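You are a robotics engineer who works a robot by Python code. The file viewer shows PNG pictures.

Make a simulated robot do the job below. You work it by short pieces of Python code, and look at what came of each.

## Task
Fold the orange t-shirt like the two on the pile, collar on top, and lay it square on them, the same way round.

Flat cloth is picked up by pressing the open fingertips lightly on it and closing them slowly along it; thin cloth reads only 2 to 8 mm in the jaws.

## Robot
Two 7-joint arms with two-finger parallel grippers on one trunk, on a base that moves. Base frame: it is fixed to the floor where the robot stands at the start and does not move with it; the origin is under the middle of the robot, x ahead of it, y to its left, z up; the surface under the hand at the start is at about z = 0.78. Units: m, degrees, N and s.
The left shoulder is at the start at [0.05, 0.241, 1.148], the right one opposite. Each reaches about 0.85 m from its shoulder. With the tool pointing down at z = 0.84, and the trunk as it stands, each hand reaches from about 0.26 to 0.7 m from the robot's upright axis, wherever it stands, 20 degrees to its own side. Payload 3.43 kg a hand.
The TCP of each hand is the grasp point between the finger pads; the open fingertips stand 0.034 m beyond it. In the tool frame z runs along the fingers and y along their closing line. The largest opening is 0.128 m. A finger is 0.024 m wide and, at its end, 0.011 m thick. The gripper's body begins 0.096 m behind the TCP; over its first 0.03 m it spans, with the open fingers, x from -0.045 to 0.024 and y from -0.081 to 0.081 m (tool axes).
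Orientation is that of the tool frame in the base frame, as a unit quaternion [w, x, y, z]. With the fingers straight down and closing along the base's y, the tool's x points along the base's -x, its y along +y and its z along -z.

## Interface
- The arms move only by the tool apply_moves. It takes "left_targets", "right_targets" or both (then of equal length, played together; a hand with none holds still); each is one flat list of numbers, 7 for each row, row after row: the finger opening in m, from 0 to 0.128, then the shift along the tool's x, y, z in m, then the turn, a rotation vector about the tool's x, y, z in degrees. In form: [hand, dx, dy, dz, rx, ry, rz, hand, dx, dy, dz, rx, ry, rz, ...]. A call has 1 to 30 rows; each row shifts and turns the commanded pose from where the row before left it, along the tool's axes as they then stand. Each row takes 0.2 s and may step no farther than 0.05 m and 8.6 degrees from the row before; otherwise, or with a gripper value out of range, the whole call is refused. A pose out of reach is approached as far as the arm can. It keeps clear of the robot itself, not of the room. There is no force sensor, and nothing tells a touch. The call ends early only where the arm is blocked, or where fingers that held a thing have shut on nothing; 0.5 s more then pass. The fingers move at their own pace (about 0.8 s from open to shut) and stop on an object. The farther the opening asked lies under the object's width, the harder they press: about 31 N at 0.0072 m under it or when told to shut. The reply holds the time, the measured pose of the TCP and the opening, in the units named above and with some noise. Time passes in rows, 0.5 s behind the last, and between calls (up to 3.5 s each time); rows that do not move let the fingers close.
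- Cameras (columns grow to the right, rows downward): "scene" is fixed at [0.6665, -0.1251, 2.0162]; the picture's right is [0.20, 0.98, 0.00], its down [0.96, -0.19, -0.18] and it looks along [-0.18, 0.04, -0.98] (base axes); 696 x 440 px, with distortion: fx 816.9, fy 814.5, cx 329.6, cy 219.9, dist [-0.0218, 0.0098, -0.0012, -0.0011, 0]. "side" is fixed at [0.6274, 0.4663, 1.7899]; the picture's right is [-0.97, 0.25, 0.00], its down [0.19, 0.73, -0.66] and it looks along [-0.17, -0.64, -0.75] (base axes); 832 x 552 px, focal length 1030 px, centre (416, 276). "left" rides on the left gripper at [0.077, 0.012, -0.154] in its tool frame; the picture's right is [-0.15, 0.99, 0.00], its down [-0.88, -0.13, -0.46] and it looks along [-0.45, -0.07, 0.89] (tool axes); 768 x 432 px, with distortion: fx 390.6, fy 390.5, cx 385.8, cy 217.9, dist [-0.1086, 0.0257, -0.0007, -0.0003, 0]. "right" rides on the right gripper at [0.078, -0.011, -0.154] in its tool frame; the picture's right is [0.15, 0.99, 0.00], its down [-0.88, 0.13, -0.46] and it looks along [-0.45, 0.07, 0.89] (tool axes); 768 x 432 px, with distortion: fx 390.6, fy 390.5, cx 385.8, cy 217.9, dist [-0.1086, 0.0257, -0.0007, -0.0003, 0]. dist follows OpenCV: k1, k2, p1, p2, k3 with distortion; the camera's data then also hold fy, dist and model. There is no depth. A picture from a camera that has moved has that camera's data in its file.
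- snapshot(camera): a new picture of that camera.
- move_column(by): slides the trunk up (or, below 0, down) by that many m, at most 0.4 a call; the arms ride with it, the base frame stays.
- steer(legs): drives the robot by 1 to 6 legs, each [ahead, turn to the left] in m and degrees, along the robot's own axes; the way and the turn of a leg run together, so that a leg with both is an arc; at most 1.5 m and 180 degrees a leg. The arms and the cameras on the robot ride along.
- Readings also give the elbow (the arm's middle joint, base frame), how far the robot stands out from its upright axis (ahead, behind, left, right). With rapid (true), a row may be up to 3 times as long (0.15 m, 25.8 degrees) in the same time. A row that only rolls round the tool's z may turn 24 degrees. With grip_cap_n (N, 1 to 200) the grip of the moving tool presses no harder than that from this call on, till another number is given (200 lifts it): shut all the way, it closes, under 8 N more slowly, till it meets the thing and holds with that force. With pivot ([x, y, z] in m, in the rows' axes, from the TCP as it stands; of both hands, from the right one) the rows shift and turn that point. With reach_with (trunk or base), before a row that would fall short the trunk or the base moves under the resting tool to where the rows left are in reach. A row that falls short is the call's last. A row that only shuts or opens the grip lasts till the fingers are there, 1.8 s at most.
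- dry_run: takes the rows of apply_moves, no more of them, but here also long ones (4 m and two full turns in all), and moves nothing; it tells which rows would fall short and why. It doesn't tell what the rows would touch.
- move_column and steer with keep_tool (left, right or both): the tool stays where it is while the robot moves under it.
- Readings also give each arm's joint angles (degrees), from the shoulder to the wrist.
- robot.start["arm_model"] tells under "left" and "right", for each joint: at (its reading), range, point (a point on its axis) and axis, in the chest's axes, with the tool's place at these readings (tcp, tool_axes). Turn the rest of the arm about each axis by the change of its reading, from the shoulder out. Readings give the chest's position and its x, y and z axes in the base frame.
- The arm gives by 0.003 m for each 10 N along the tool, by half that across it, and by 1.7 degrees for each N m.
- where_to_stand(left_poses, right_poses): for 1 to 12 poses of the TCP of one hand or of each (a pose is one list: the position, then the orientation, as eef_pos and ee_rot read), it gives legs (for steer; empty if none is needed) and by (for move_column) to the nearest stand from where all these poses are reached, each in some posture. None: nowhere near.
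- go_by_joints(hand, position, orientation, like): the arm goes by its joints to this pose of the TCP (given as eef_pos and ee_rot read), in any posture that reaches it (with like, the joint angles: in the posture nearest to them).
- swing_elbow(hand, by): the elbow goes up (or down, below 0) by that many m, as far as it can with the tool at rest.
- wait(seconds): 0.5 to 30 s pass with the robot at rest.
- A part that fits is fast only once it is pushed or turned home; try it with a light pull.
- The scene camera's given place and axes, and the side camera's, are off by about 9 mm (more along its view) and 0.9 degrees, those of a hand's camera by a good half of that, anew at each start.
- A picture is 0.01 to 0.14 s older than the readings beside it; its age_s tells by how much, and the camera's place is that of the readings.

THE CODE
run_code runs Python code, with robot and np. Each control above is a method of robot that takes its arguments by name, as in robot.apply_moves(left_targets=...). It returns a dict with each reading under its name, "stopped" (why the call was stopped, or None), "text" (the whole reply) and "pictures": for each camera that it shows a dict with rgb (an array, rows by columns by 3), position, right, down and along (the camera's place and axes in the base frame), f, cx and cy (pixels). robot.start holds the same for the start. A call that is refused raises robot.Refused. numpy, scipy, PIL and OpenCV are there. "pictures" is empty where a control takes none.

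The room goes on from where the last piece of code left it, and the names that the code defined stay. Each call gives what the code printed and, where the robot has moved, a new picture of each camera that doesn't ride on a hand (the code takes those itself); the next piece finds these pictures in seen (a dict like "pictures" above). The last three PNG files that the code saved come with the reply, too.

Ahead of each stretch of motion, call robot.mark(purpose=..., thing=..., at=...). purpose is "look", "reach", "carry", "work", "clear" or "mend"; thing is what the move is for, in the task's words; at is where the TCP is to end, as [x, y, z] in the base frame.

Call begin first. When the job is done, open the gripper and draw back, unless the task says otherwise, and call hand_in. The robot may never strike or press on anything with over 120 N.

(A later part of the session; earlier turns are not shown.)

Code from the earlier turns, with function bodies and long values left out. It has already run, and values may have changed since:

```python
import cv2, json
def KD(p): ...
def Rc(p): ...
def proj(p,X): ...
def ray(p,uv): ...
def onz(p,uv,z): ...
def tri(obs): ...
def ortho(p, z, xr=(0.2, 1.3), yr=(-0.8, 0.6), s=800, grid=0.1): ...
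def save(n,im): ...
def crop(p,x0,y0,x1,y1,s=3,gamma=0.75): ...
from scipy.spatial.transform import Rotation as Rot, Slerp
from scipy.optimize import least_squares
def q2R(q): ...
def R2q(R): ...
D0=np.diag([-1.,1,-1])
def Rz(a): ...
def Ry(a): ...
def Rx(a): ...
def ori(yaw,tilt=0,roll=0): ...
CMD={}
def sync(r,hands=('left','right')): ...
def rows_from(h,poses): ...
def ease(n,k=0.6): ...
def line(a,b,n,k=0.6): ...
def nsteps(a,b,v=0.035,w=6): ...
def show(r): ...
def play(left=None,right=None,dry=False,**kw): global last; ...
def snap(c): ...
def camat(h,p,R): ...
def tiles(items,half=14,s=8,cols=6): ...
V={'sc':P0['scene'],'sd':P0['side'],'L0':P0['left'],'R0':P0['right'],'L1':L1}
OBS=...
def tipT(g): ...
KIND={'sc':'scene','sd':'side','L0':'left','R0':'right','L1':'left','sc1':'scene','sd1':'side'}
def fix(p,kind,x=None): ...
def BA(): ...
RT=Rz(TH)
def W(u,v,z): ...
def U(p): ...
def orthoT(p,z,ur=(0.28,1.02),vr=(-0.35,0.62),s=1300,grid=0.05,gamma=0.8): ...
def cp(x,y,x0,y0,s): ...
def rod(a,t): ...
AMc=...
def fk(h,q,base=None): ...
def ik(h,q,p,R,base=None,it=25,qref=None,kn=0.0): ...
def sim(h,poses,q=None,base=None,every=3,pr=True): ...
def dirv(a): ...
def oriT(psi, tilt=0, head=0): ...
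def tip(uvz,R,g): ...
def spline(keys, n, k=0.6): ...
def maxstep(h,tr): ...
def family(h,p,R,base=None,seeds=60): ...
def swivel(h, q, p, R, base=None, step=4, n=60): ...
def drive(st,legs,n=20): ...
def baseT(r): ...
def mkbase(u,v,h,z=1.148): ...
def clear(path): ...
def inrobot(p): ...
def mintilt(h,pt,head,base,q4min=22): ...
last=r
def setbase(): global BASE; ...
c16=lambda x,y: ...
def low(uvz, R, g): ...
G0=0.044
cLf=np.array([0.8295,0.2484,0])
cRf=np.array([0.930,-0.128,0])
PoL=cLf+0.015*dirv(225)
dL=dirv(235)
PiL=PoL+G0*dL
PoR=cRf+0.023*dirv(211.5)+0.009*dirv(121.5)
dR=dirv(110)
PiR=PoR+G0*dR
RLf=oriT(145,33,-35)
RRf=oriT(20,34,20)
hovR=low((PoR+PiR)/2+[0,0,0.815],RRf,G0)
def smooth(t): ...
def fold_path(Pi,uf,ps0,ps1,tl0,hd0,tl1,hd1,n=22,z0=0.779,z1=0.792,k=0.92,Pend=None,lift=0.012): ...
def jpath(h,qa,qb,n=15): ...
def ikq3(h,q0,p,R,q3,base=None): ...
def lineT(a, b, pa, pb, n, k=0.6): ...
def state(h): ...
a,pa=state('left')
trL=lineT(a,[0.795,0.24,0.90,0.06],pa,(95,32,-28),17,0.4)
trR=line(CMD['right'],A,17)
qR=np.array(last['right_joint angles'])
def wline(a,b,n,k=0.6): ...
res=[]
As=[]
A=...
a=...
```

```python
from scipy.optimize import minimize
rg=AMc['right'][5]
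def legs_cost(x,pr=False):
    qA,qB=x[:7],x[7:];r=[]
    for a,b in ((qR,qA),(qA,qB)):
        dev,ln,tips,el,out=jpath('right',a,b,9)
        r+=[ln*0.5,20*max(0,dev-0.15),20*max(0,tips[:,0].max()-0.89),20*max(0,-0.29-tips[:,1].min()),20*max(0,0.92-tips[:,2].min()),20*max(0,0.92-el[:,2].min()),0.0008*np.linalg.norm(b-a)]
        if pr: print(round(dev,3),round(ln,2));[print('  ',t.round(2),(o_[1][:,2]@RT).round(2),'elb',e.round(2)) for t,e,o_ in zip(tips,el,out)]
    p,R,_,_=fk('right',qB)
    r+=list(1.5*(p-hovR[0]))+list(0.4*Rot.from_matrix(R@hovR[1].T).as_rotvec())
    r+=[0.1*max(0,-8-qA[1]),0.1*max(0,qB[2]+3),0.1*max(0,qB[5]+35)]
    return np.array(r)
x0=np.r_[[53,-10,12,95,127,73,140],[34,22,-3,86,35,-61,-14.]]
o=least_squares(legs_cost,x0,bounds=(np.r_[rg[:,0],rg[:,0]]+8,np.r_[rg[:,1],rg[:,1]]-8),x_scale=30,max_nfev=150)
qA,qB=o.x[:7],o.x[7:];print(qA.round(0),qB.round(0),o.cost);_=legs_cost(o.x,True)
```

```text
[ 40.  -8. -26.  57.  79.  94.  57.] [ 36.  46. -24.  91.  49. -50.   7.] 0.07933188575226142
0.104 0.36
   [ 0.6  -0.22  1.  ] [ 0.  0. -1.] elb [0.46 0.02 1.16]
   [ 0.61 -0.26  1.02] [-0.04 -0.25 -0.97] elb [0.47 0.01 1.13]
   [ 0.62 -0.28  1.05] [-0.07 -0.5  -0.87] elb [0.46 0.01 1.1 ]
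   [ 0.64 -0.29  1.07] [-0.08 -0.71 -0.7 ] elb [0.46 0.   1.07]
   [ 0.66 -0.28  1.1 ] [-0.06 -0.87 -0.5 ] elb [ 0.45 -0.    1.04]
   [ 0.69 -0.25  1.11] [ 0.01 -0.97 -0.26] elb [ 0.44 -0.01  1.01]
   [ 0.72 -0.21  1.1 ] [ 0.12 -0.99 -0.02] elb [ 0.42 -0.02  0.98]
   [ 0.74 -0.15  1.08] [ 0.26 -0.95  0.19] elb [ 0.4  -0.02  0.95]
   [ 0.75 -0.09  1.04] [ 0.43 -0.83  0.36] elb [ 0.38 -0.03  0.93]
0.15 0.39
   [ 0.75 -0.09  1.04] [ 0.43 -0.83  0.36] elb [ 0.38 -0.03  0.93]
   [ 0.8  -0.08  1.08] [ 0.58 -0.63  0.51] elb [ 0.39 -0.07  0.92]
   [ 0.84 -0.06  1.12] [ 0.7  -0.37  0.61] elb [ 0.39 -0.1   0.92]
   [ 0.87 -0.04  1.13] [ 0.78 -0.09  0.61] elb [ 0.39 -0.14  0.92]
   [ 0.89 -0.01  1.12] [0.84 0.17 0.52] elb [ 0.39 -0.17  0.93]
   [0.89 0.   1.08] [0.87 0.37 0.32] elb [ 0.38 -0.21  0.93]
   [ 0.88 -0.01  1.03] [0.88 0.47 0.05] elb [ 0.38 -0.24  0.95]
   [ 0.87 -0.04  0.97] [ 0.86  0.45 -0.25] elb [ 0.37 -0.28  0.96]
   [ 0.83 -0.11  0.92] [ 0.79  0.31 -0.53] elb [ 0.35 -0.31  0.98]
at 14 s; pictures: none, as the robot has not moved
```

```python
qB=np.array([38,40,-20,87,46,-52,3.]);_=legs_cost(np.r_[qA,qB],True)
robot.mark(purpose="reach",thing="far hem corner of the orange t-shirt",at=trL[-1][0].tolist())
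hold=[(CMD['right'][0],CMD['right'][1],g) for g in np.linspace(0.12,0.05,len(trL))]
r=play(left=trL,right=hold)
pA,RA,_,_=fk('right',qA);pB,RB,_,_=fk('right',qB)
robot.mark(purpose="reach",thing="far sleeve of the orange t-shirt",at=pB.tolist())
try:
    r=robot.go_by_joints(hand='right',position=pA.tolist(),orientation=[float(a) for a in R2q(RA)],like=qA.tolist());last=r
    CMD['right']=(pA,RA,0.05);show(r)
except robot.Refused as e: print('refused',e)
```

```text
0.104 0.36
   [ 0.6  -0.22  1.  ] [ 0.  0. -1.] elb [0.46 0.02 1.16]
   [ 0.61 -0.26  1.02] [-0.04 -0.25 -0.97] elb [0.47 0.01 1.13]
   [ 0.62 -0.28  1.05] [-0.07 -0.5  -0.87] elb [0.46 0.01 1.1 ]
   [ 0.64 -0.29  1.07] [-0.08 -0.71 -0.7 ] elb [0.46 0.   1.07]
   [ 0.66 -0.28  1.1 ] [-0.06 -0.87 -0.5 ] elb [ 0.45 -0.    1.04]
   [ 0.69 -0.25  1.11] [ 0.01 -0.97 -0.26] elb [ 0.44 -0.01  1.01]
   [ 0.72 -0.21  1.1 ] [ 0.12 -0.99 -0.02] elb [ 0.42 -0.02  0.98]
   [ 0.74 -0.15  1.08] [ 0.26 -0.95  0.19] elb [ 0.4  -0.02  0.95]
   [ 0.75 -0.09  1.04] [ 0.43 -0.83  0.36] elb [ 0.38 -0.03  0.93]
0.157 0.38
   [ 0.75 -0.09  1.04] [ 0.43 -0.83  0.36] elb [ 0.38 -0.03  0.93]
   [ 0.81 -0.08  1.08] [ 0.59 -0.63  0.51] elb [ 0.39 -0.06  0.92]
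   [ 0.85 -0.06  1.12] [ 0.7  -0.38  0.6 ] elb [ 0.39 -0.09  0.92]
   [ 0.88 -0.03  1.13] [ 0.79 -0.1   0.61] elb [ 0.39 -0.13  0.92]
   [ 0.89 -0.    1.12] [0.85 0.16 0.51] elb [ 0.39 -0.16  0.93]
   [0.9  0.01 1.09] [0.88 0.35 0.32] elb [ 0.39 -0.19  0.93]
   [ 0.9  -0.    1.04] [0.89 0.45 0.06] elb [ 0.38 -0.22  0.94]
   [ 0.88 -0.04  0.98] [ 0.87  0.44 -0.23] elb [ 0.38 -0.25  0.95]
   [ 0.86 -0.1   0.93] [ 0.81  0.31 -0.5 ] elb [ 0.37 -0.28  0.97]
t 18.0 stopped None base [0.132, 0.0856, -10.6] chest [0.1307, 0.0845, 1.148]
  left [ 0.8174 -0.0129  0.9286] err mm [-0.2  0.1 -0.2] deg [ 0.1 -0.1 -0.1] gap 0.0599 q [87.6, 12.9, -89.3, 55.1, -96.0, 57.1, -49.7] elb [0.534, 0.305, 1.136]
  right [ 0.4975 -0.4028  1.0385] err mm [ 0.  -0.1  0.2] deg [-0.1  0.  -0. ] gap 0.05 q [90.1, -19.7, 66.8, 92.0, 89.1, 113.1, 107.4] elb [0.444, -0.131, 1.156]
refused it found no way there; nothing moved
at 18 s; pictures: scene, side
```

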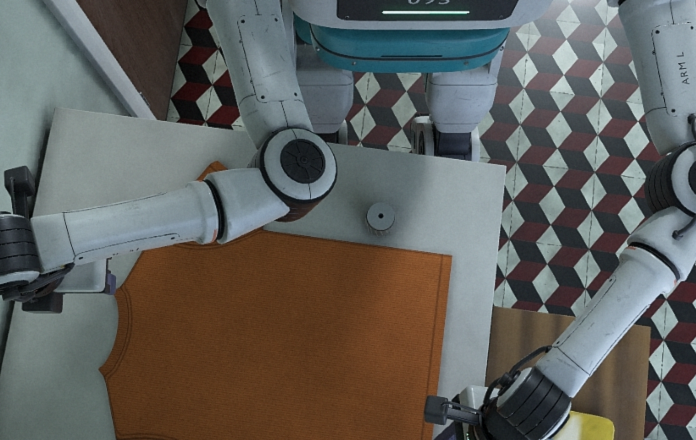

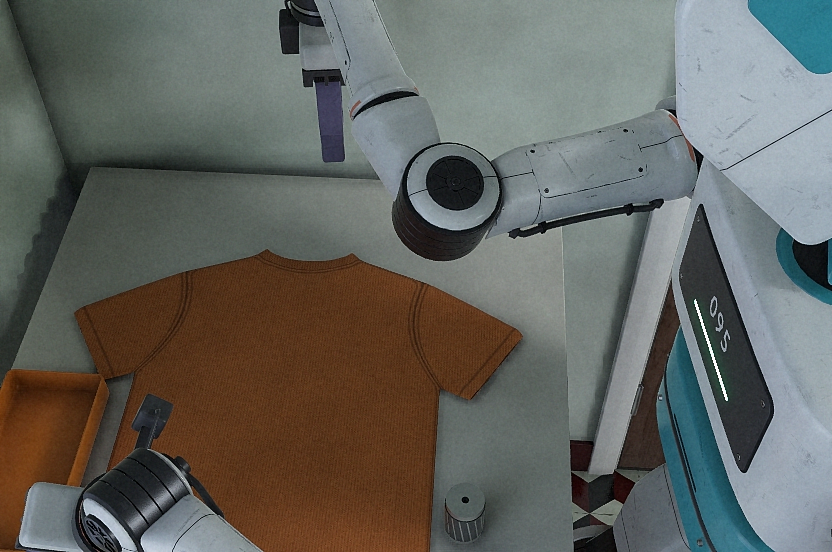

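```python
RA=oriT(15,8,20);A=(RT@np.array([0.725,-0.15,1.21])+0.236*RA[:,2],RA,0.05);print(U(A[0]))
trR=wline(CMD['right'],A,7);print(maxstep('right',trR))
oR=sim('right',trR,every=1)
r=play(right=trR,dry=True)
```

```text
[ 0.75586406 -0.1387664   0.97629674]
(np.float64(0.036), np.float64(2.0))
r 0 tcp [ 0.614 -0.216  1.033] q [ 90. -20.  68.  90.  91. 112. 110.] elb [0.46 0.02 1.15] wr [ 0.61 -0.22  1.27] 
r 1 tcp [ 0.636 -0.204  1.024] q [ 89. -20.  69.  86.  94. 111. 113.] elb [0.46 0.02 1.15] wr [ 0.63 -0.21  1.26] 
r 2 tcp [ 0.663 -0.189  1.013] q [ 89. -20.  70.  82.  97. 108. 118.] elb [0.46 0.02 1.15] wr [ 0.65 -0.19  1.25] 
r 3 tcp [ 0.693 -0.173  1.001] q [ 89. -20.  71.  76. 100. 105. 122.] elb [0.46 0.02 1.15] wr [ 0.67 -0.18  1.24] 
r 4 tcp [ 0.721 -0.158  0.99 ] q [ 89. -18.  72.  69. 103. 102. 126.] elb [0.47 0.01 1.15] wr [ 0.7  -0.17  1.22] 
r 5 tcp [ 0.742 -0.146  0.982] q [ 89. -17.  73.  63. 105. 100. 130.] elb [0.47 0.   1.15] wr [ 0.71 -0.16  1.22] 
r 6 tcp [ 0.756 -0.139  0.976] q [ 89. -16.  74.  59. 106.  98. 132.] elb [ 0.47 -0.    1.15] wr [ 0.72 -0.15  1.21] 
every row is in reach
at 18 s; pictures: scene, side
```

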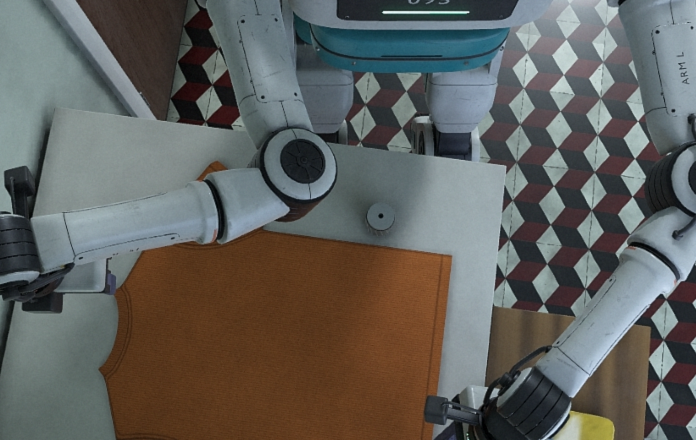

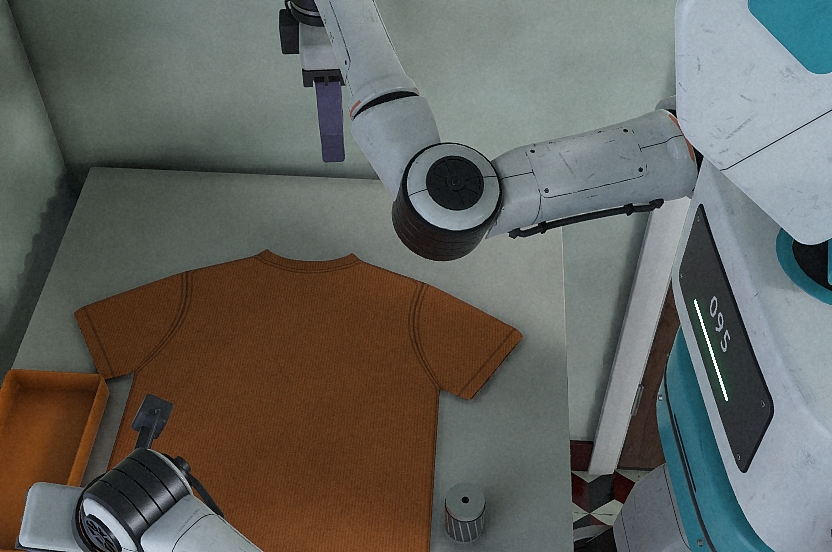

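```python
robot.mark(purpose="reach",thing="far sleeve of the orange t-shirt",at=A[0].tolist())
r=play(right=trR)
def gbj(h,pose,q):
    global last
    try:
        r=robot.go_by_joints(hand=h,position=[float(a) for a in pose[0]],orientation=[float(a) for a in R2q(pose[1])],like=[float(a) for a in q]);last=r
        CMD[h]=(pose[0],pose[1],CMD[h][2]);show(r);return True
    except robot.Refused as e: print('refused',e);return False
B=tip([0.80,-0.11,0.91],oriT(20,30,20),0.05)
qB,e=ikq3('right',[62,30,-45,70,60,-70,-10],B[0],B[1],-45);print(qB.round(0),e,U(fk('right',qB)[2][3]).round(2))
robot.mark(purpose="reach",thing="far sleeve of the orange t-shirt",at=B[0].tolist())
ok=gbj('right',B,qB)
```

```text
t 19.8 stopped None base [0.132, 0.0856, -10.6] chest [0.1307, 0.0846, 1.147]
  left [ 0.8174 -0.0128  0.9284] err mm [-0.2  0.2 -0.4] deg [ 0.2  0.  -0. ] gap 0.0599 q [87.7, 12.8, -89.2, 55.1, -96.0, 57.2, -49.7] elb [0.534, 0.305, 1.135]
  right [ 0.6724 -0.3724  0.9762] err mm [ 0.3  0.2 -0.1] deg [ 0.   0.1 -0.3] gap 0.05 q [88.4, -15.8, 73.1, 59.0, 106.4, 98.5, 132.6] elb [0.446, -0.153, 1.144]
[ 62.  45. -45.  79.  60. -80.  10.] 4.453569045685191e-14 [ 0.42 -0.29  1.05]
t 27.4 stopped None base [0.132, 0.0856, -10.6] chest [0.1306, 0.0845, 1.1473]
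  left [ 0.8174 -0.013   0.9284] err mm [-0.2  0.  -0.4] deg [ 0.2  0.  -0. ] gap 0.0599 q [87.7, 12.8, -89.2, 55.1, -96.0, 57.2, -49.7] elb [0.534, 0.305, 1.135]
  right [ 0.7055 -0.3599  0.9389] err mm [-0.6 -0.1 -0.5] deg [ 0.3 -0.  -0.1] gap 0.05 q [62.4, 44.8, -45.1, 79.3, 60.1, -79.5, 10.3] elb [0.304, -0.405, 1.053]
at 27 s; pictures: scene, side
```

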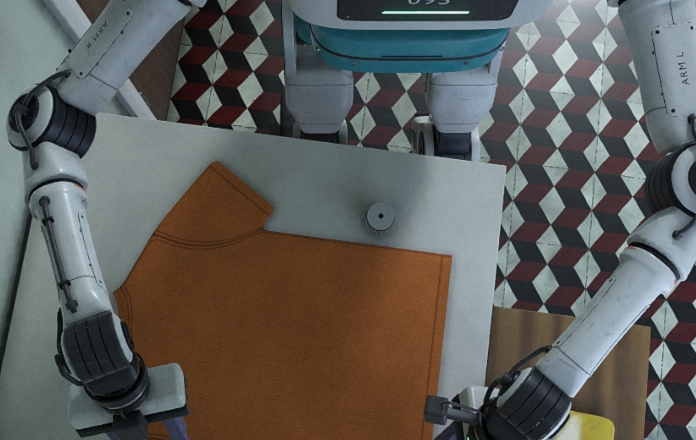

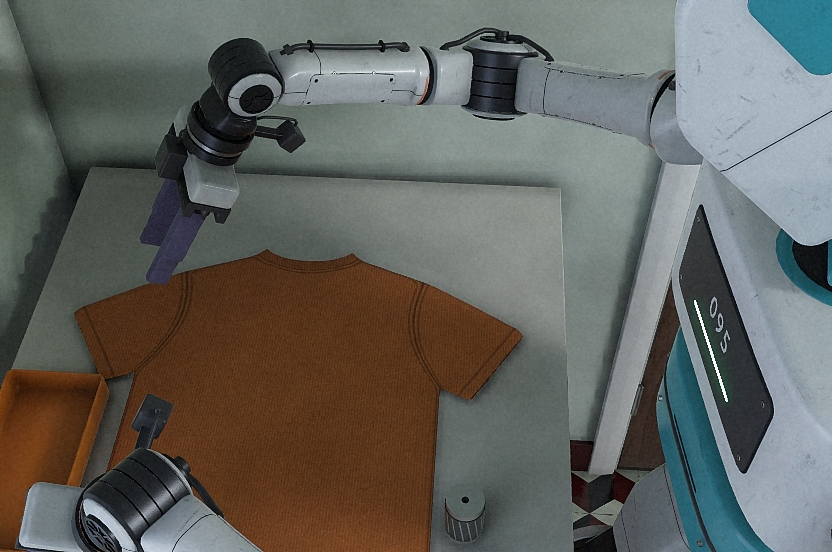

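```python
mL=(PoL+PiL)/2;mR=(PoR+PiR)/2
hovL=low(mL+[0,0,0.795],RLf,G0);hovR=low(mR+[0,0,0.795],RRf,G0)
sync(last,('right',));CMD['right']=(B[0],B[1],0.05)
trL=line(CMD['left'],hovL,10);trR=spline([CMD['right'],low(mR+[-0.02,0,0.83],RRf,G0),hovR],10)
print(maxstep('left',trL),maxstep('right',trR))
oL=sim('left',trL,every=10);oR=sim('right',trR,every=10)
r=play(left=trL,right=trR,dry=True)
if 'every row' in r['text']:
    robot.mark(purpose="reach",thing="far hem corner and far sleeve of the orange t-shirt",at=hovL[0].tolist())
    r=play(left=trL,right=trR)
    L4=snap('left');R4=snap('right')
    def marks(c,kind,pts,s=1.8):
        im=crop(c,0,0,c['rgb'].shape[1],c['rgb'].shape[0],s,0.85);f=fix(c,kind)
        for p in pts:
            uv=(proj(f,RT@np.array(p))+0.5)*s;cv2.drawMarker(im,(int(uv[0]),int(uv[1])),(0,255,0),cv2.MARKER_CROSS,12,1)
        return im
    z=np.array([0,0,0.781])
    save('l.png',marks(L4,'left',[cLf+z,PoL+z,PiL+z]));save('r.png',marks(R4,'right',[cRf+z,PoR+z,PiR+z]))
```

```text
(np.float64(0.014), np.float64(6.8)) (np.float64(0.02), np.float64(0.7))
l 9 tcp [0.799 0.225 0.83 ] q [ 77.   1. -85.  32. -92.  49. -16.] elb [0.41 0.4  1.08] wr [0.69 0.3  1.03] 
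r 9 tcp [ 0.889 -0.115  0.83 ] q [ 68.  23. -46.  30.  60. -55. -16.] elb [ 0.47 -0.18  1.05] wr [ 0.77 -0.16  1.03] 
every row is in reach
t 30.2 stopped None base [0.132, 0.0856, -10.6] chest [0.1307, 0.0845, 1.1473]
  left [ 0.8286 -0.0419  0.8291] err mm [-0.4 -0.2 -0.7] deg [0.1 0.  0.1] gap 0.0429 q [76.7, 1.3, -85.4, 32.2, -92.4, 49.0, -15.3] elb [0.519, 0.244, 1.078]
  right [ 0.8064 -0.3926  0.8294] err mm [ 0.2 -0.1 -0.2] deg [-0.2  0.1  0.1] gap 0.044 q [67.7, 23.1, -45.3, 29.3, 58.6, -54.9, -16.3] elb [0.385, -0.319, 1.05]
at 30 s; pictures: scene, side, l.png, r.png
```

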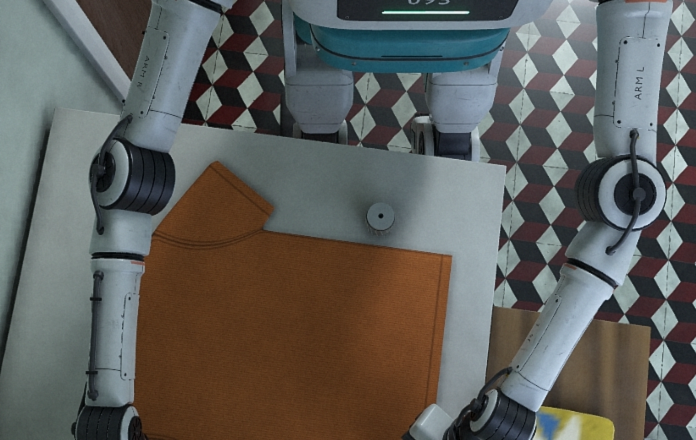

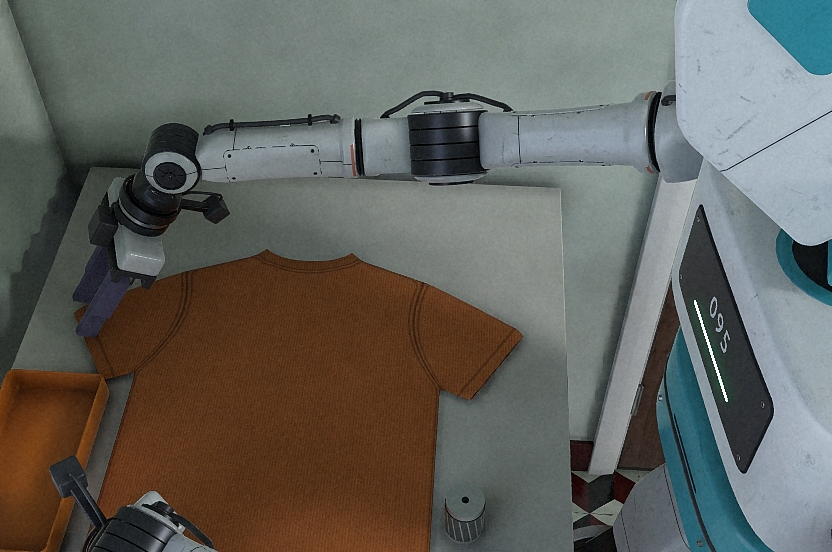

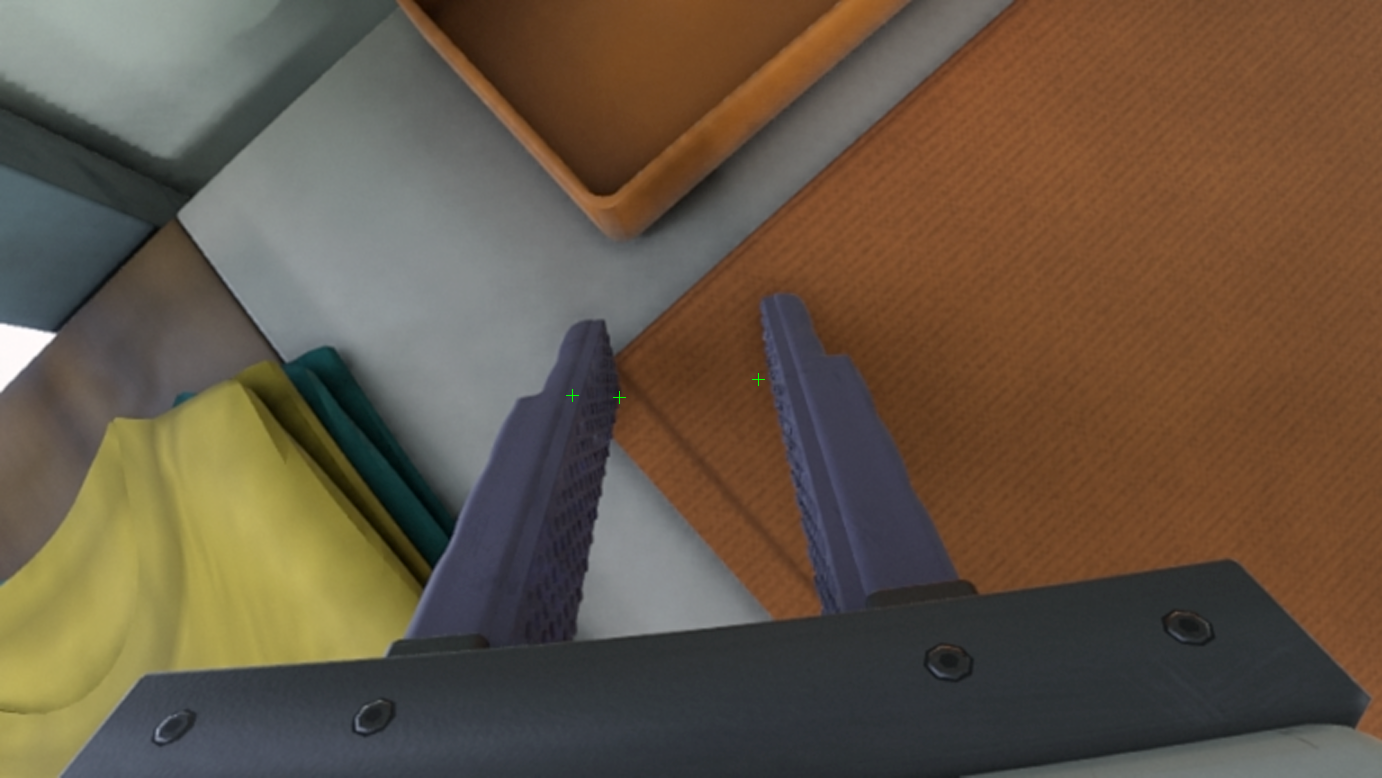

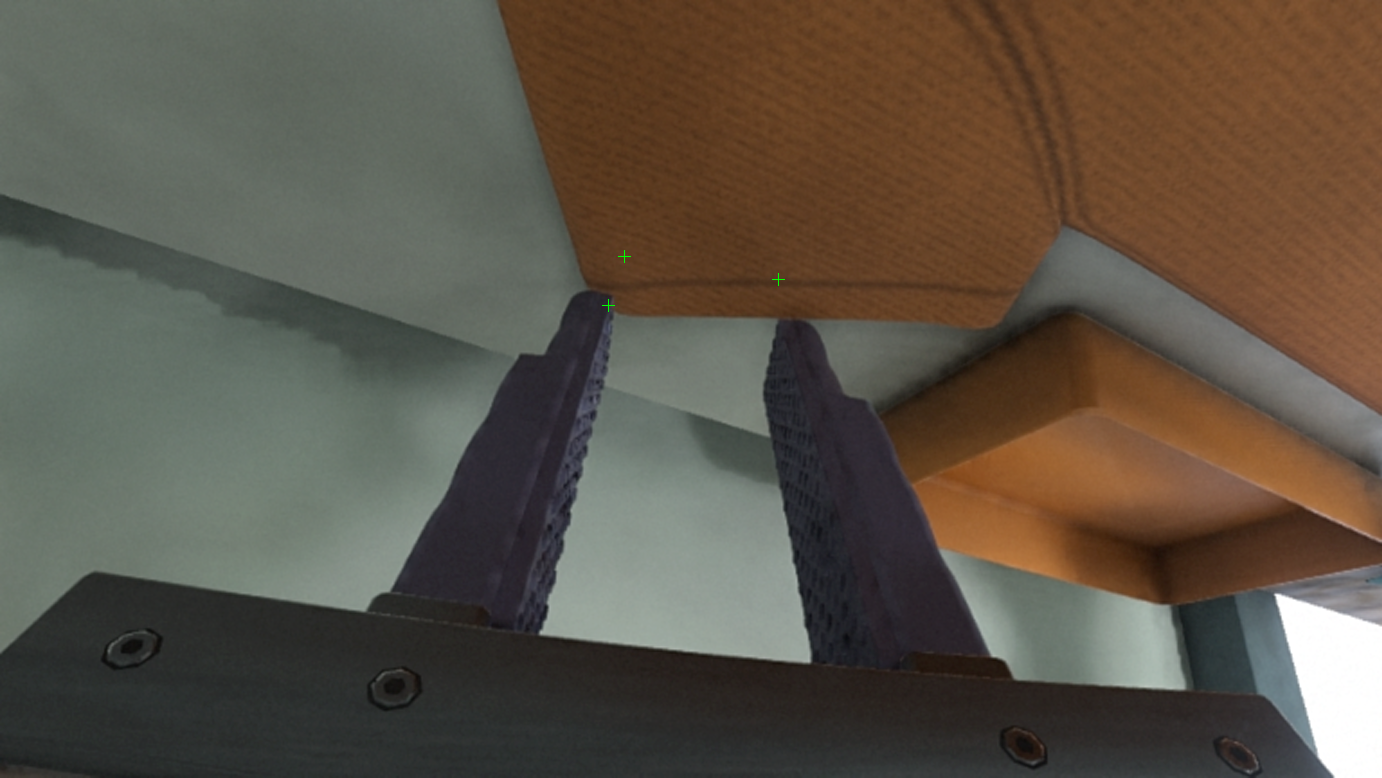

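```python
V.update(L4=L4,R4=R4);KIND.update(L4='left',R4='right')
OBS['tabF']['L4']=cp(177,214,0,0,1.8);OBS['armF']['R4']=cp(1063,225,0,0,1.8)
X,e=tri([(fix(V[c],KIND[c]),uv) for c,uv in OBS['tabF'].items()]);print('table corner',U(X).round(4),e)
X,e=tri([(fix(V[c],KIND[c]),uv) for c,uv in OBS['armF'].items()]);print('armpit',U(X).round(4),e)
def down(zl,zr,n): return line(CMD['left'],low(mL+[0,0,zl],RLf,G0),n),line(CMD['right'],low(mR+[0,0,zr],RRf,G0),n)
a,b=down(0.7785,0.778,4);r=play(left=a,right=b)
```

```text
table corner [0.9839 0.3175 0.7758] [array([-0.5, -0.1]), array([0.4, 0.5]), array([ 0.1, -0.1]), array([0.5, 0.8])]
armpit [ 0.8312 -0.0439  0.7807] [array([0.5, 0. ]), array([0.6, 0.2]), array([-0.1,  0.1]), array([-1., -1.]), array([-0.2,  1.5]), array([ 1. , -0.1]), array([ 1.8, -2.4])]
t 31.2 stopped None base [0.1319, 0.0856, -10.6] chest [0.1295, 0.085, 1.1475]
  left [ 0.8292 -0.0413  0.8173] err mm [0.2 0.4 4. ] deg [-0.1 -0.   0.1] gap 0.0429 q [75.4, -0.1, -84.9, 29.1, -91.9, 47.8, -17.7] elb [0.516, 0.237, 1.071]
  right [ 0.8061 -0.3927  0.8164] err mm [-0.1 -0.2  3.8] deg [-0.2 -0.2  0.1] gap 0.044 q [67.4, 21.7, -44.7, 25.7, 59.1, -52.6, -18.8] elb [0.388, -0.312, 1.048]
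at 31 s; pictures: scene, side
```

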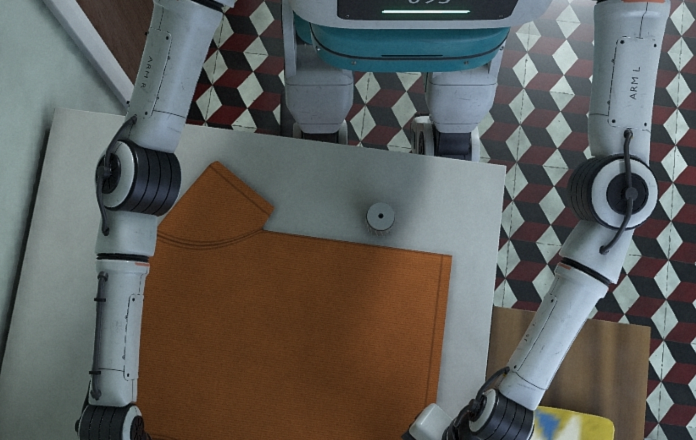

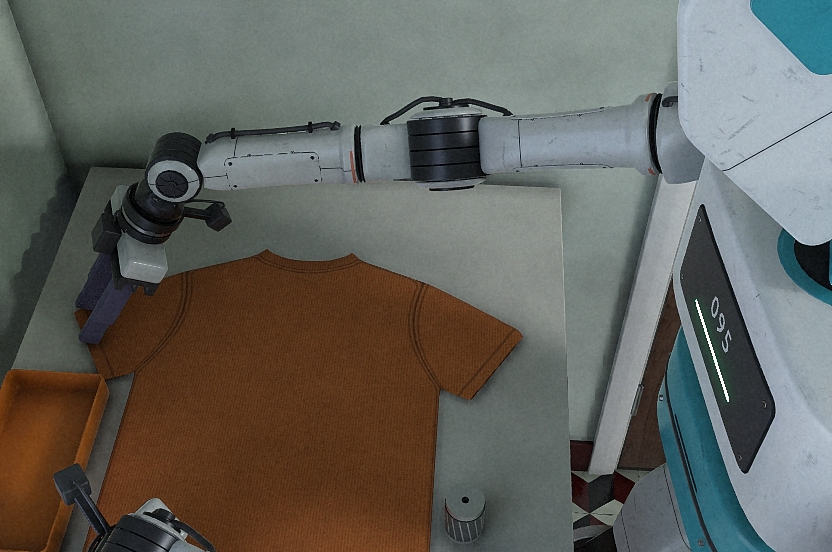

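```python
def pinch(m,d,R,z,g0=G0,n=8,gend=0.004,frac=1.0):
    gs=list(np.linspace(g0,0,n+1)[1:])+[0,0]
    lag=[g0]+gs[:-1]
    return [low(m+d*frac*(g0-max(gl,gend))/2+[0,0,z],R,g) for g,gl in zip(gs,lag)]
robot.mark(purpose="reach",thing="far hem corner and far sleeve of the orange t-shirt",at=low(PiL+[0,0,0.78],RLf,0)[0].tolist())
r=play(left=pinch(mL,dL,RLf,0.780),right=pinch(mR,dR,RRf,0.7795))
L5=snap('left');R5=snap('right')
save('l.png',crop(L5,150,50,620,370,2.8,0.85));save('r.png',crop(R5,150,0,700,370,2.4,0.8))
```

```text
t 33.2 stopped None base [0.132, 0.0856, -10.6] chest [0.1301, 0.0848, 1.1473]
  left [ 0.8143 -0.0529  0.8174] err mm [1.4 0.7 2.6] deg [-0.2 -0.2 -0. ] gap 0.0033 q [75.6, 2.1, -87.2, 36.8, -94.7, 47.0, -10.5] elb [0.518, 0.249, 1.071]
  right [ 0.8054 -0.3731  0.8165] err mm [-0.3 -0.5  2.4] deg [-0.  -0.2 -0.1] gap 0.0052 q [64.6, 23.3, -45.8, 34.3, 56.5, -54.2, -11.6] elb [0.379, -0.319, 1.036]
at 33 s; pictures: scene, side, l.png, r.png
```

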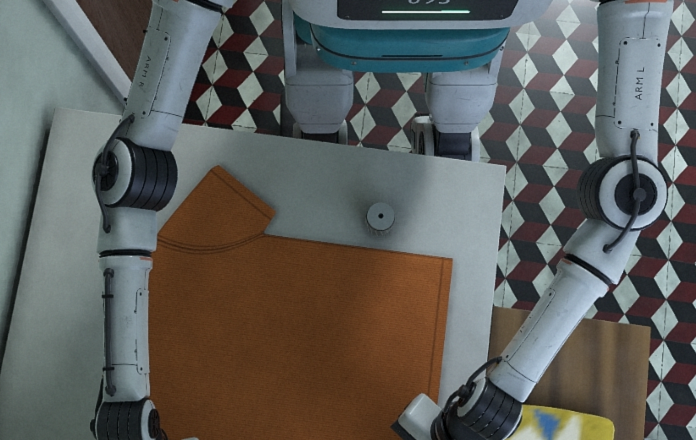

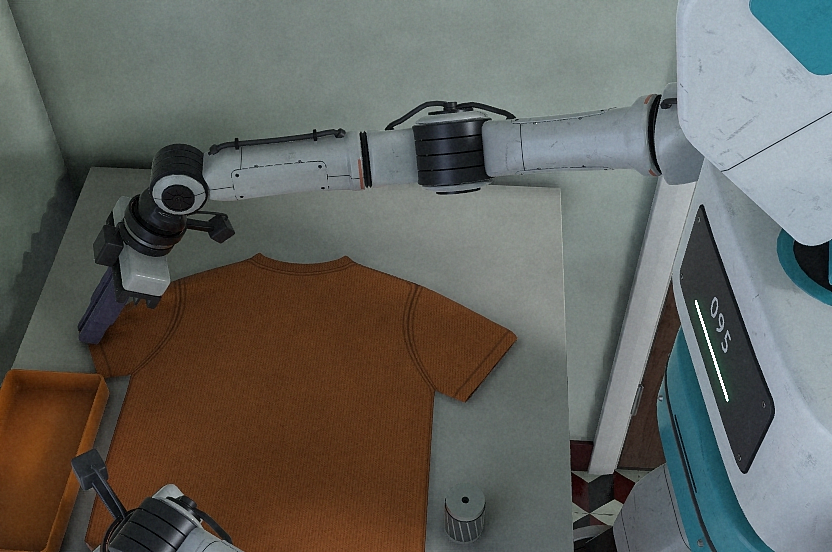

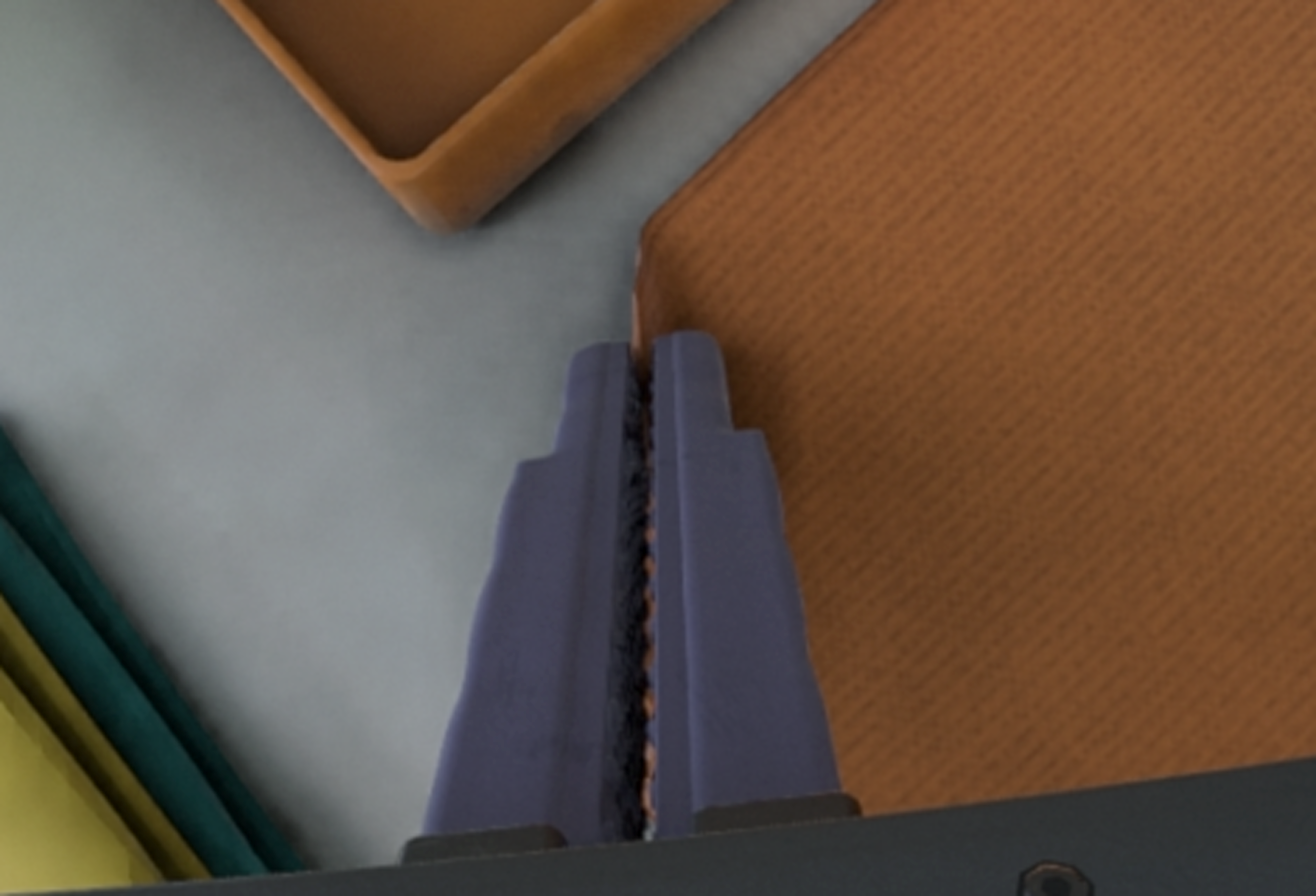

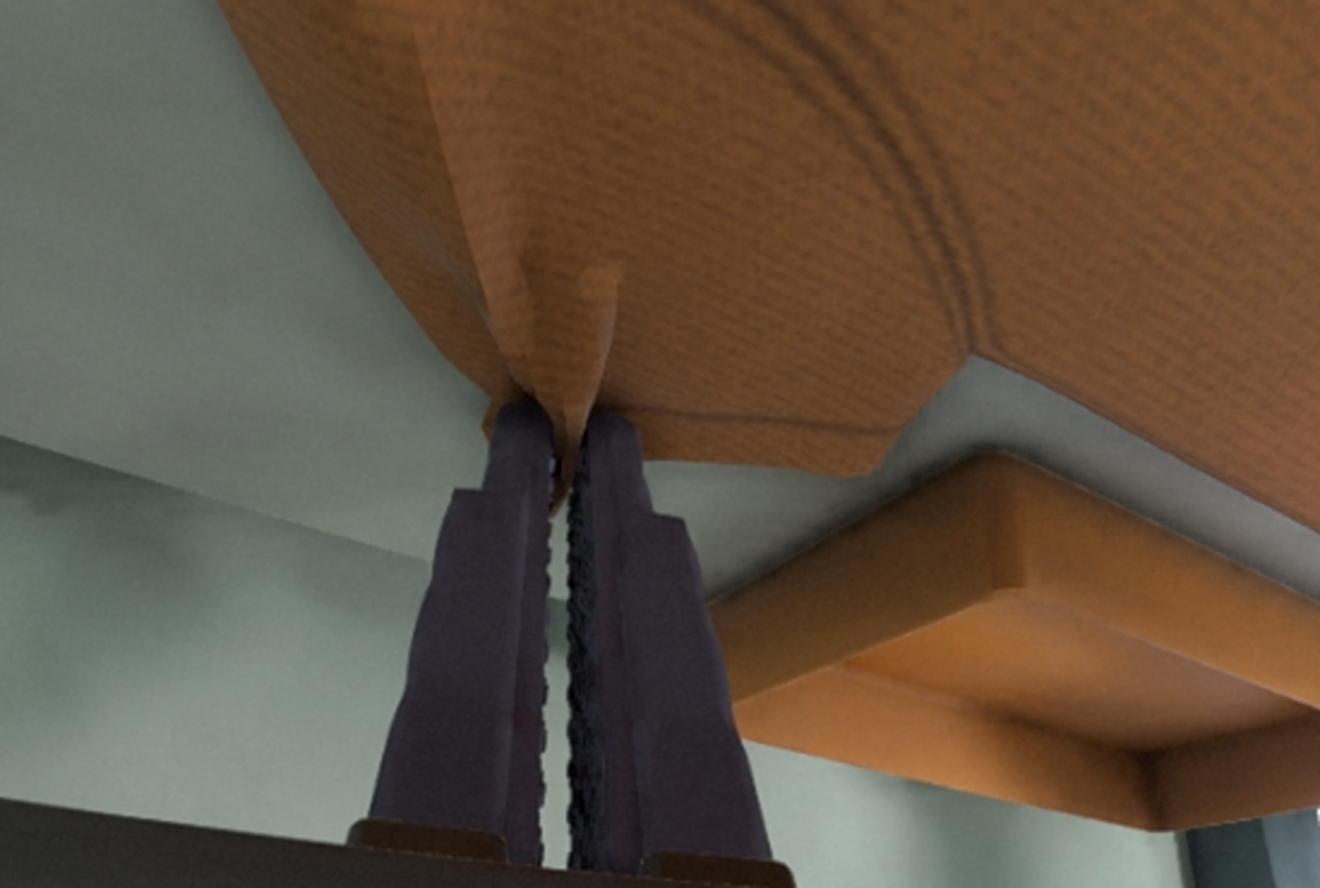

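```python
S=seen
def mask_orange(im):
    h=cv2.cvtColor(im,cv2.COLOR_RGB2HSV);return (h[...,0]>=5)&(h[...,0]<=19)&(h[...,1]>95)
kw=dict(ur=(0.33,0.97),vr=(-0.3,0.32),s=1800,grid=0.02)
save('o1.png',orthoT(fix(S['side'],'side'),0.781,**kw))
save('o2.png',orthoT(fix(S['scene'],'scene'),0.781,**kw))
save('o3.png',orthoT(fix(L5,'left'),0.781,ur=(0.7,0.9),vr=(0.05,0.3),s=4000,grid=0.01))
```

```text
at 33 s; pictures: o1.png, o2.png, o3.png
```

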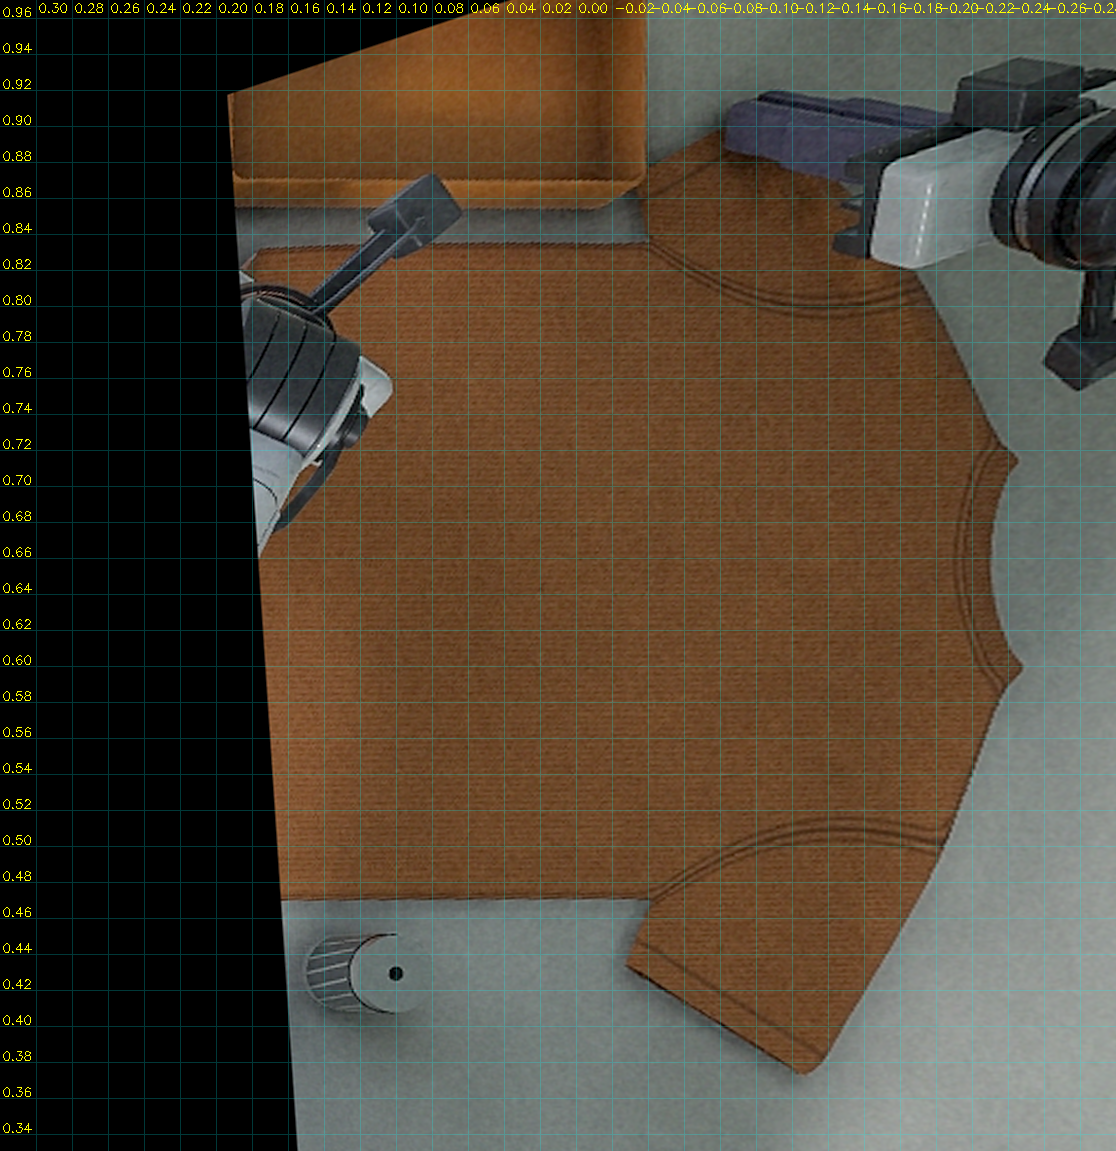

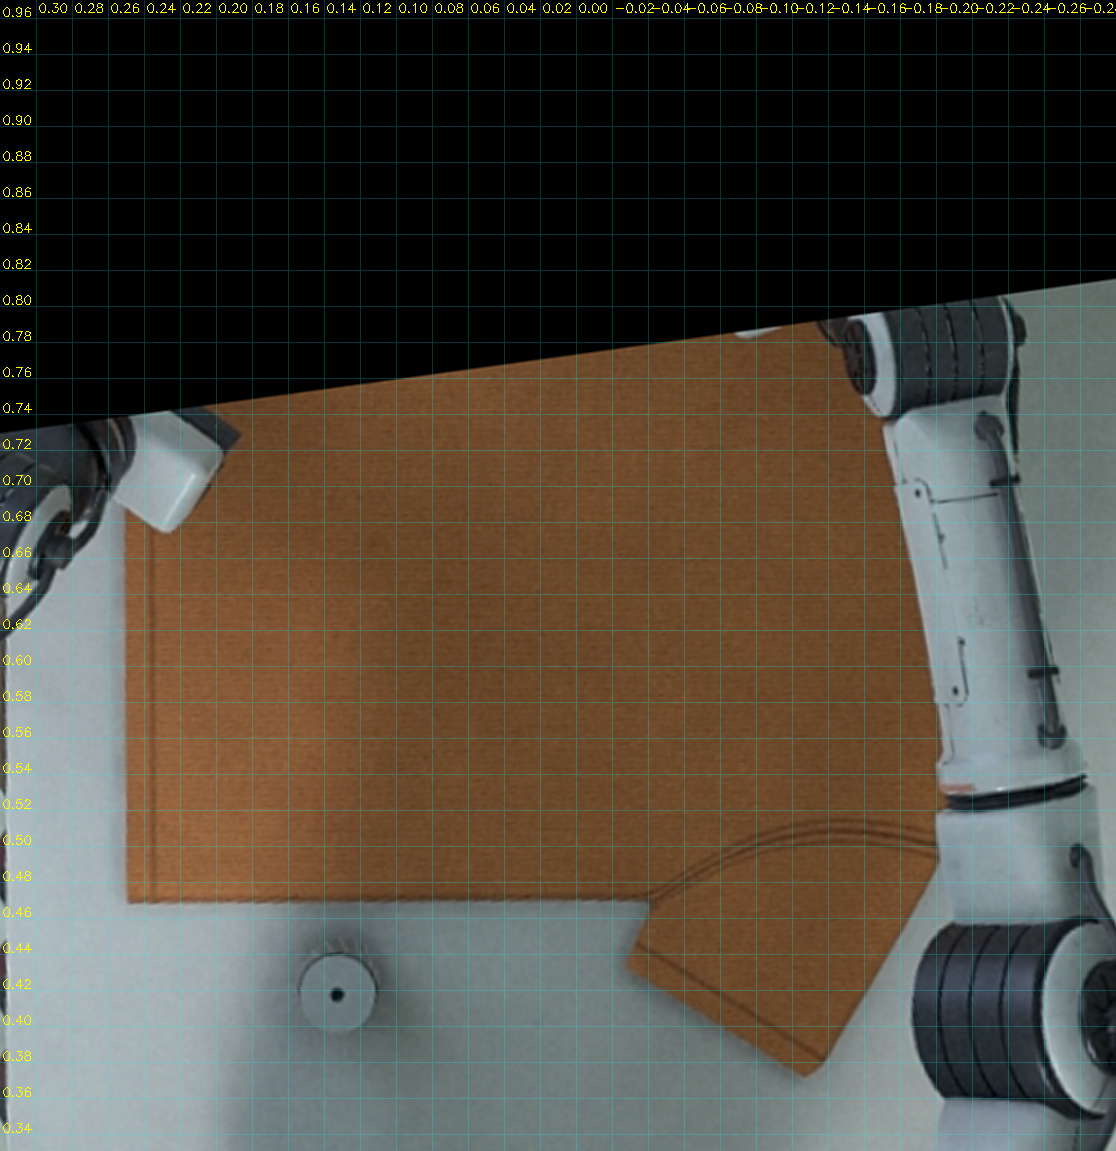

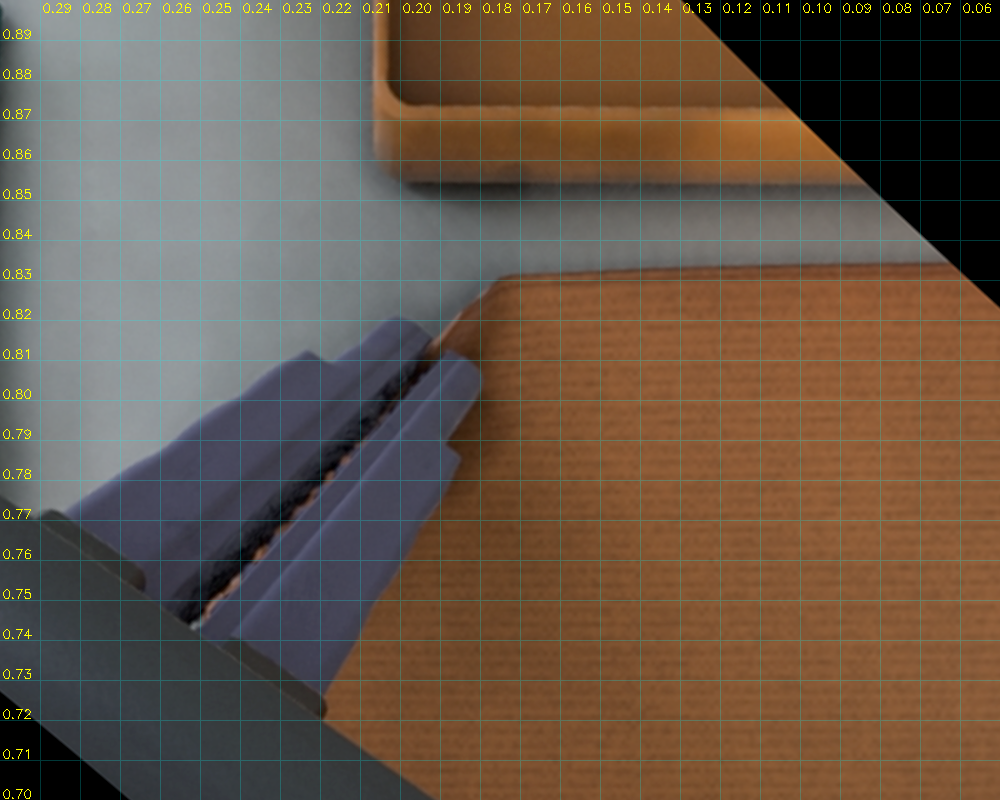

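```python
def lowpt(h):
    p,R,g=CMD[h];sx=-np.sign(R[2,0])*min(1,abs(R[2,0])/0.1);return U(p+0.034*R[:,2]+sx*0.0115*R[:,0])
pL=lowpt('left')*[1,1,0];pR=lowpt('right')*[1,1,0];print(pL,pR)
fL=fold_path(pL,0.754,145,37,33,-35,32,-40,n=24,z0=0.783,z1=0.798,k=0.85)
fR=fold_path(pR,0.756,20,150,34,20,20,0,n=24,z0=0.783,z1=0.798,k=0.88)
print(maxstep('left',fL),maxstep('right',fR))
oL=sim('left',fL,every=6);oR=sim('right',fR,every=3)
r=play(left=fL,right=fR,dry=True)
```

```text
[0.79480319 0.20338901 0.        ] [ 0.89132194 -0.09287662  0.        ]
(np.float64(0.008), np.float64(7.2)) (np.float64(0.024), np.float64(8.9))
l 5 tcp [0.778 0.206 0.841] q [ 78.   6. -89.  45. -96.  49. -20.] elb [0.41 0.42 1.08] wr [0.67 0.28 1.04] 
l 11 tcp [0.739 0.204 0.858] q [ 81.  14. -92.  63. -99.  50. -46.] elb [0.4  0.46 1.1 ] wr [0.64 0.28 1.06] 
l 17 tcp [0.705 0.213 0.844] q [  82.   20.  -96.   74. -101.   47.  -77.] elb [0.39 0.49 1.1 ] wr [0.61 0.29 1.04] 
l 23 tcp [0.708 0.222 0.828] q [ 81.  20. -97.  72. -99.  45. -96.] elb [0.39 0.49 1.1 ] wr [0.61 0.3  1.03] 
r 2 tcp [ 0.878 -0.095  0.849] q [ 66.  26. -47.  41.  56. -60. -13.] elb [ 0.46 -0.19  1.04] wr [ 0.76 -0.14  1.05] 
r 5 tcp [ 0.856 -0.092  0.89 ] q [ 67.  31. -49.  54.  56. -68. -18.] elb [ 0.45 -0.22  1.05] wr [ 0.74 -0.13  1.09] 
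r 8 tcp [ 0.809 -0.088  0.926] q [ 67.  39. -52.  72.  57. -77. -28.] elb [ 0.44 -0.26  1.06] wr [ 0.7  -0.12  1.13] 
r 11 tcp [ 0.742 -0.085  0.942] q [ 67.  47. -55.  90.  60. -84. -42.] elb [ 0.42 -0.29  1.07] wr [ 0.64 -0.11  1.15] 
r 14 tcp [ 0.681 -0.104  0.929] q [ 65.  56. -58. 104.  63. -86. -61.] elb [ 0.39 -0.33  1.08] wr [ 0.59 -0.12  1.15] 
r 17 tcp [ 0.64  -0.103  0.899] q [ 62.  60. -62. 112.  62. -85. -75.] elb [ 0.37 -0.35  1.08] wr [ 0.55 -0.11  1.12] 
r 20 tcp [ 0.622 -0.1    0.862] q [ 60.  60. -66. 114.  58. -82. -84.] elb [ 0.36 -0.35  1.07] wr [ 0.54 -0.1   1.08] 
r 23 tcp [ 0.618 -0.099  0.833] q [ 58.  60. -69. 113.  56. -80. -90.] elb [ 0.36 -0.34  1.06] wr [ 0.54 -0.1   1.06] 
every row is in reach
at 33 s; pictures: scene, side
```

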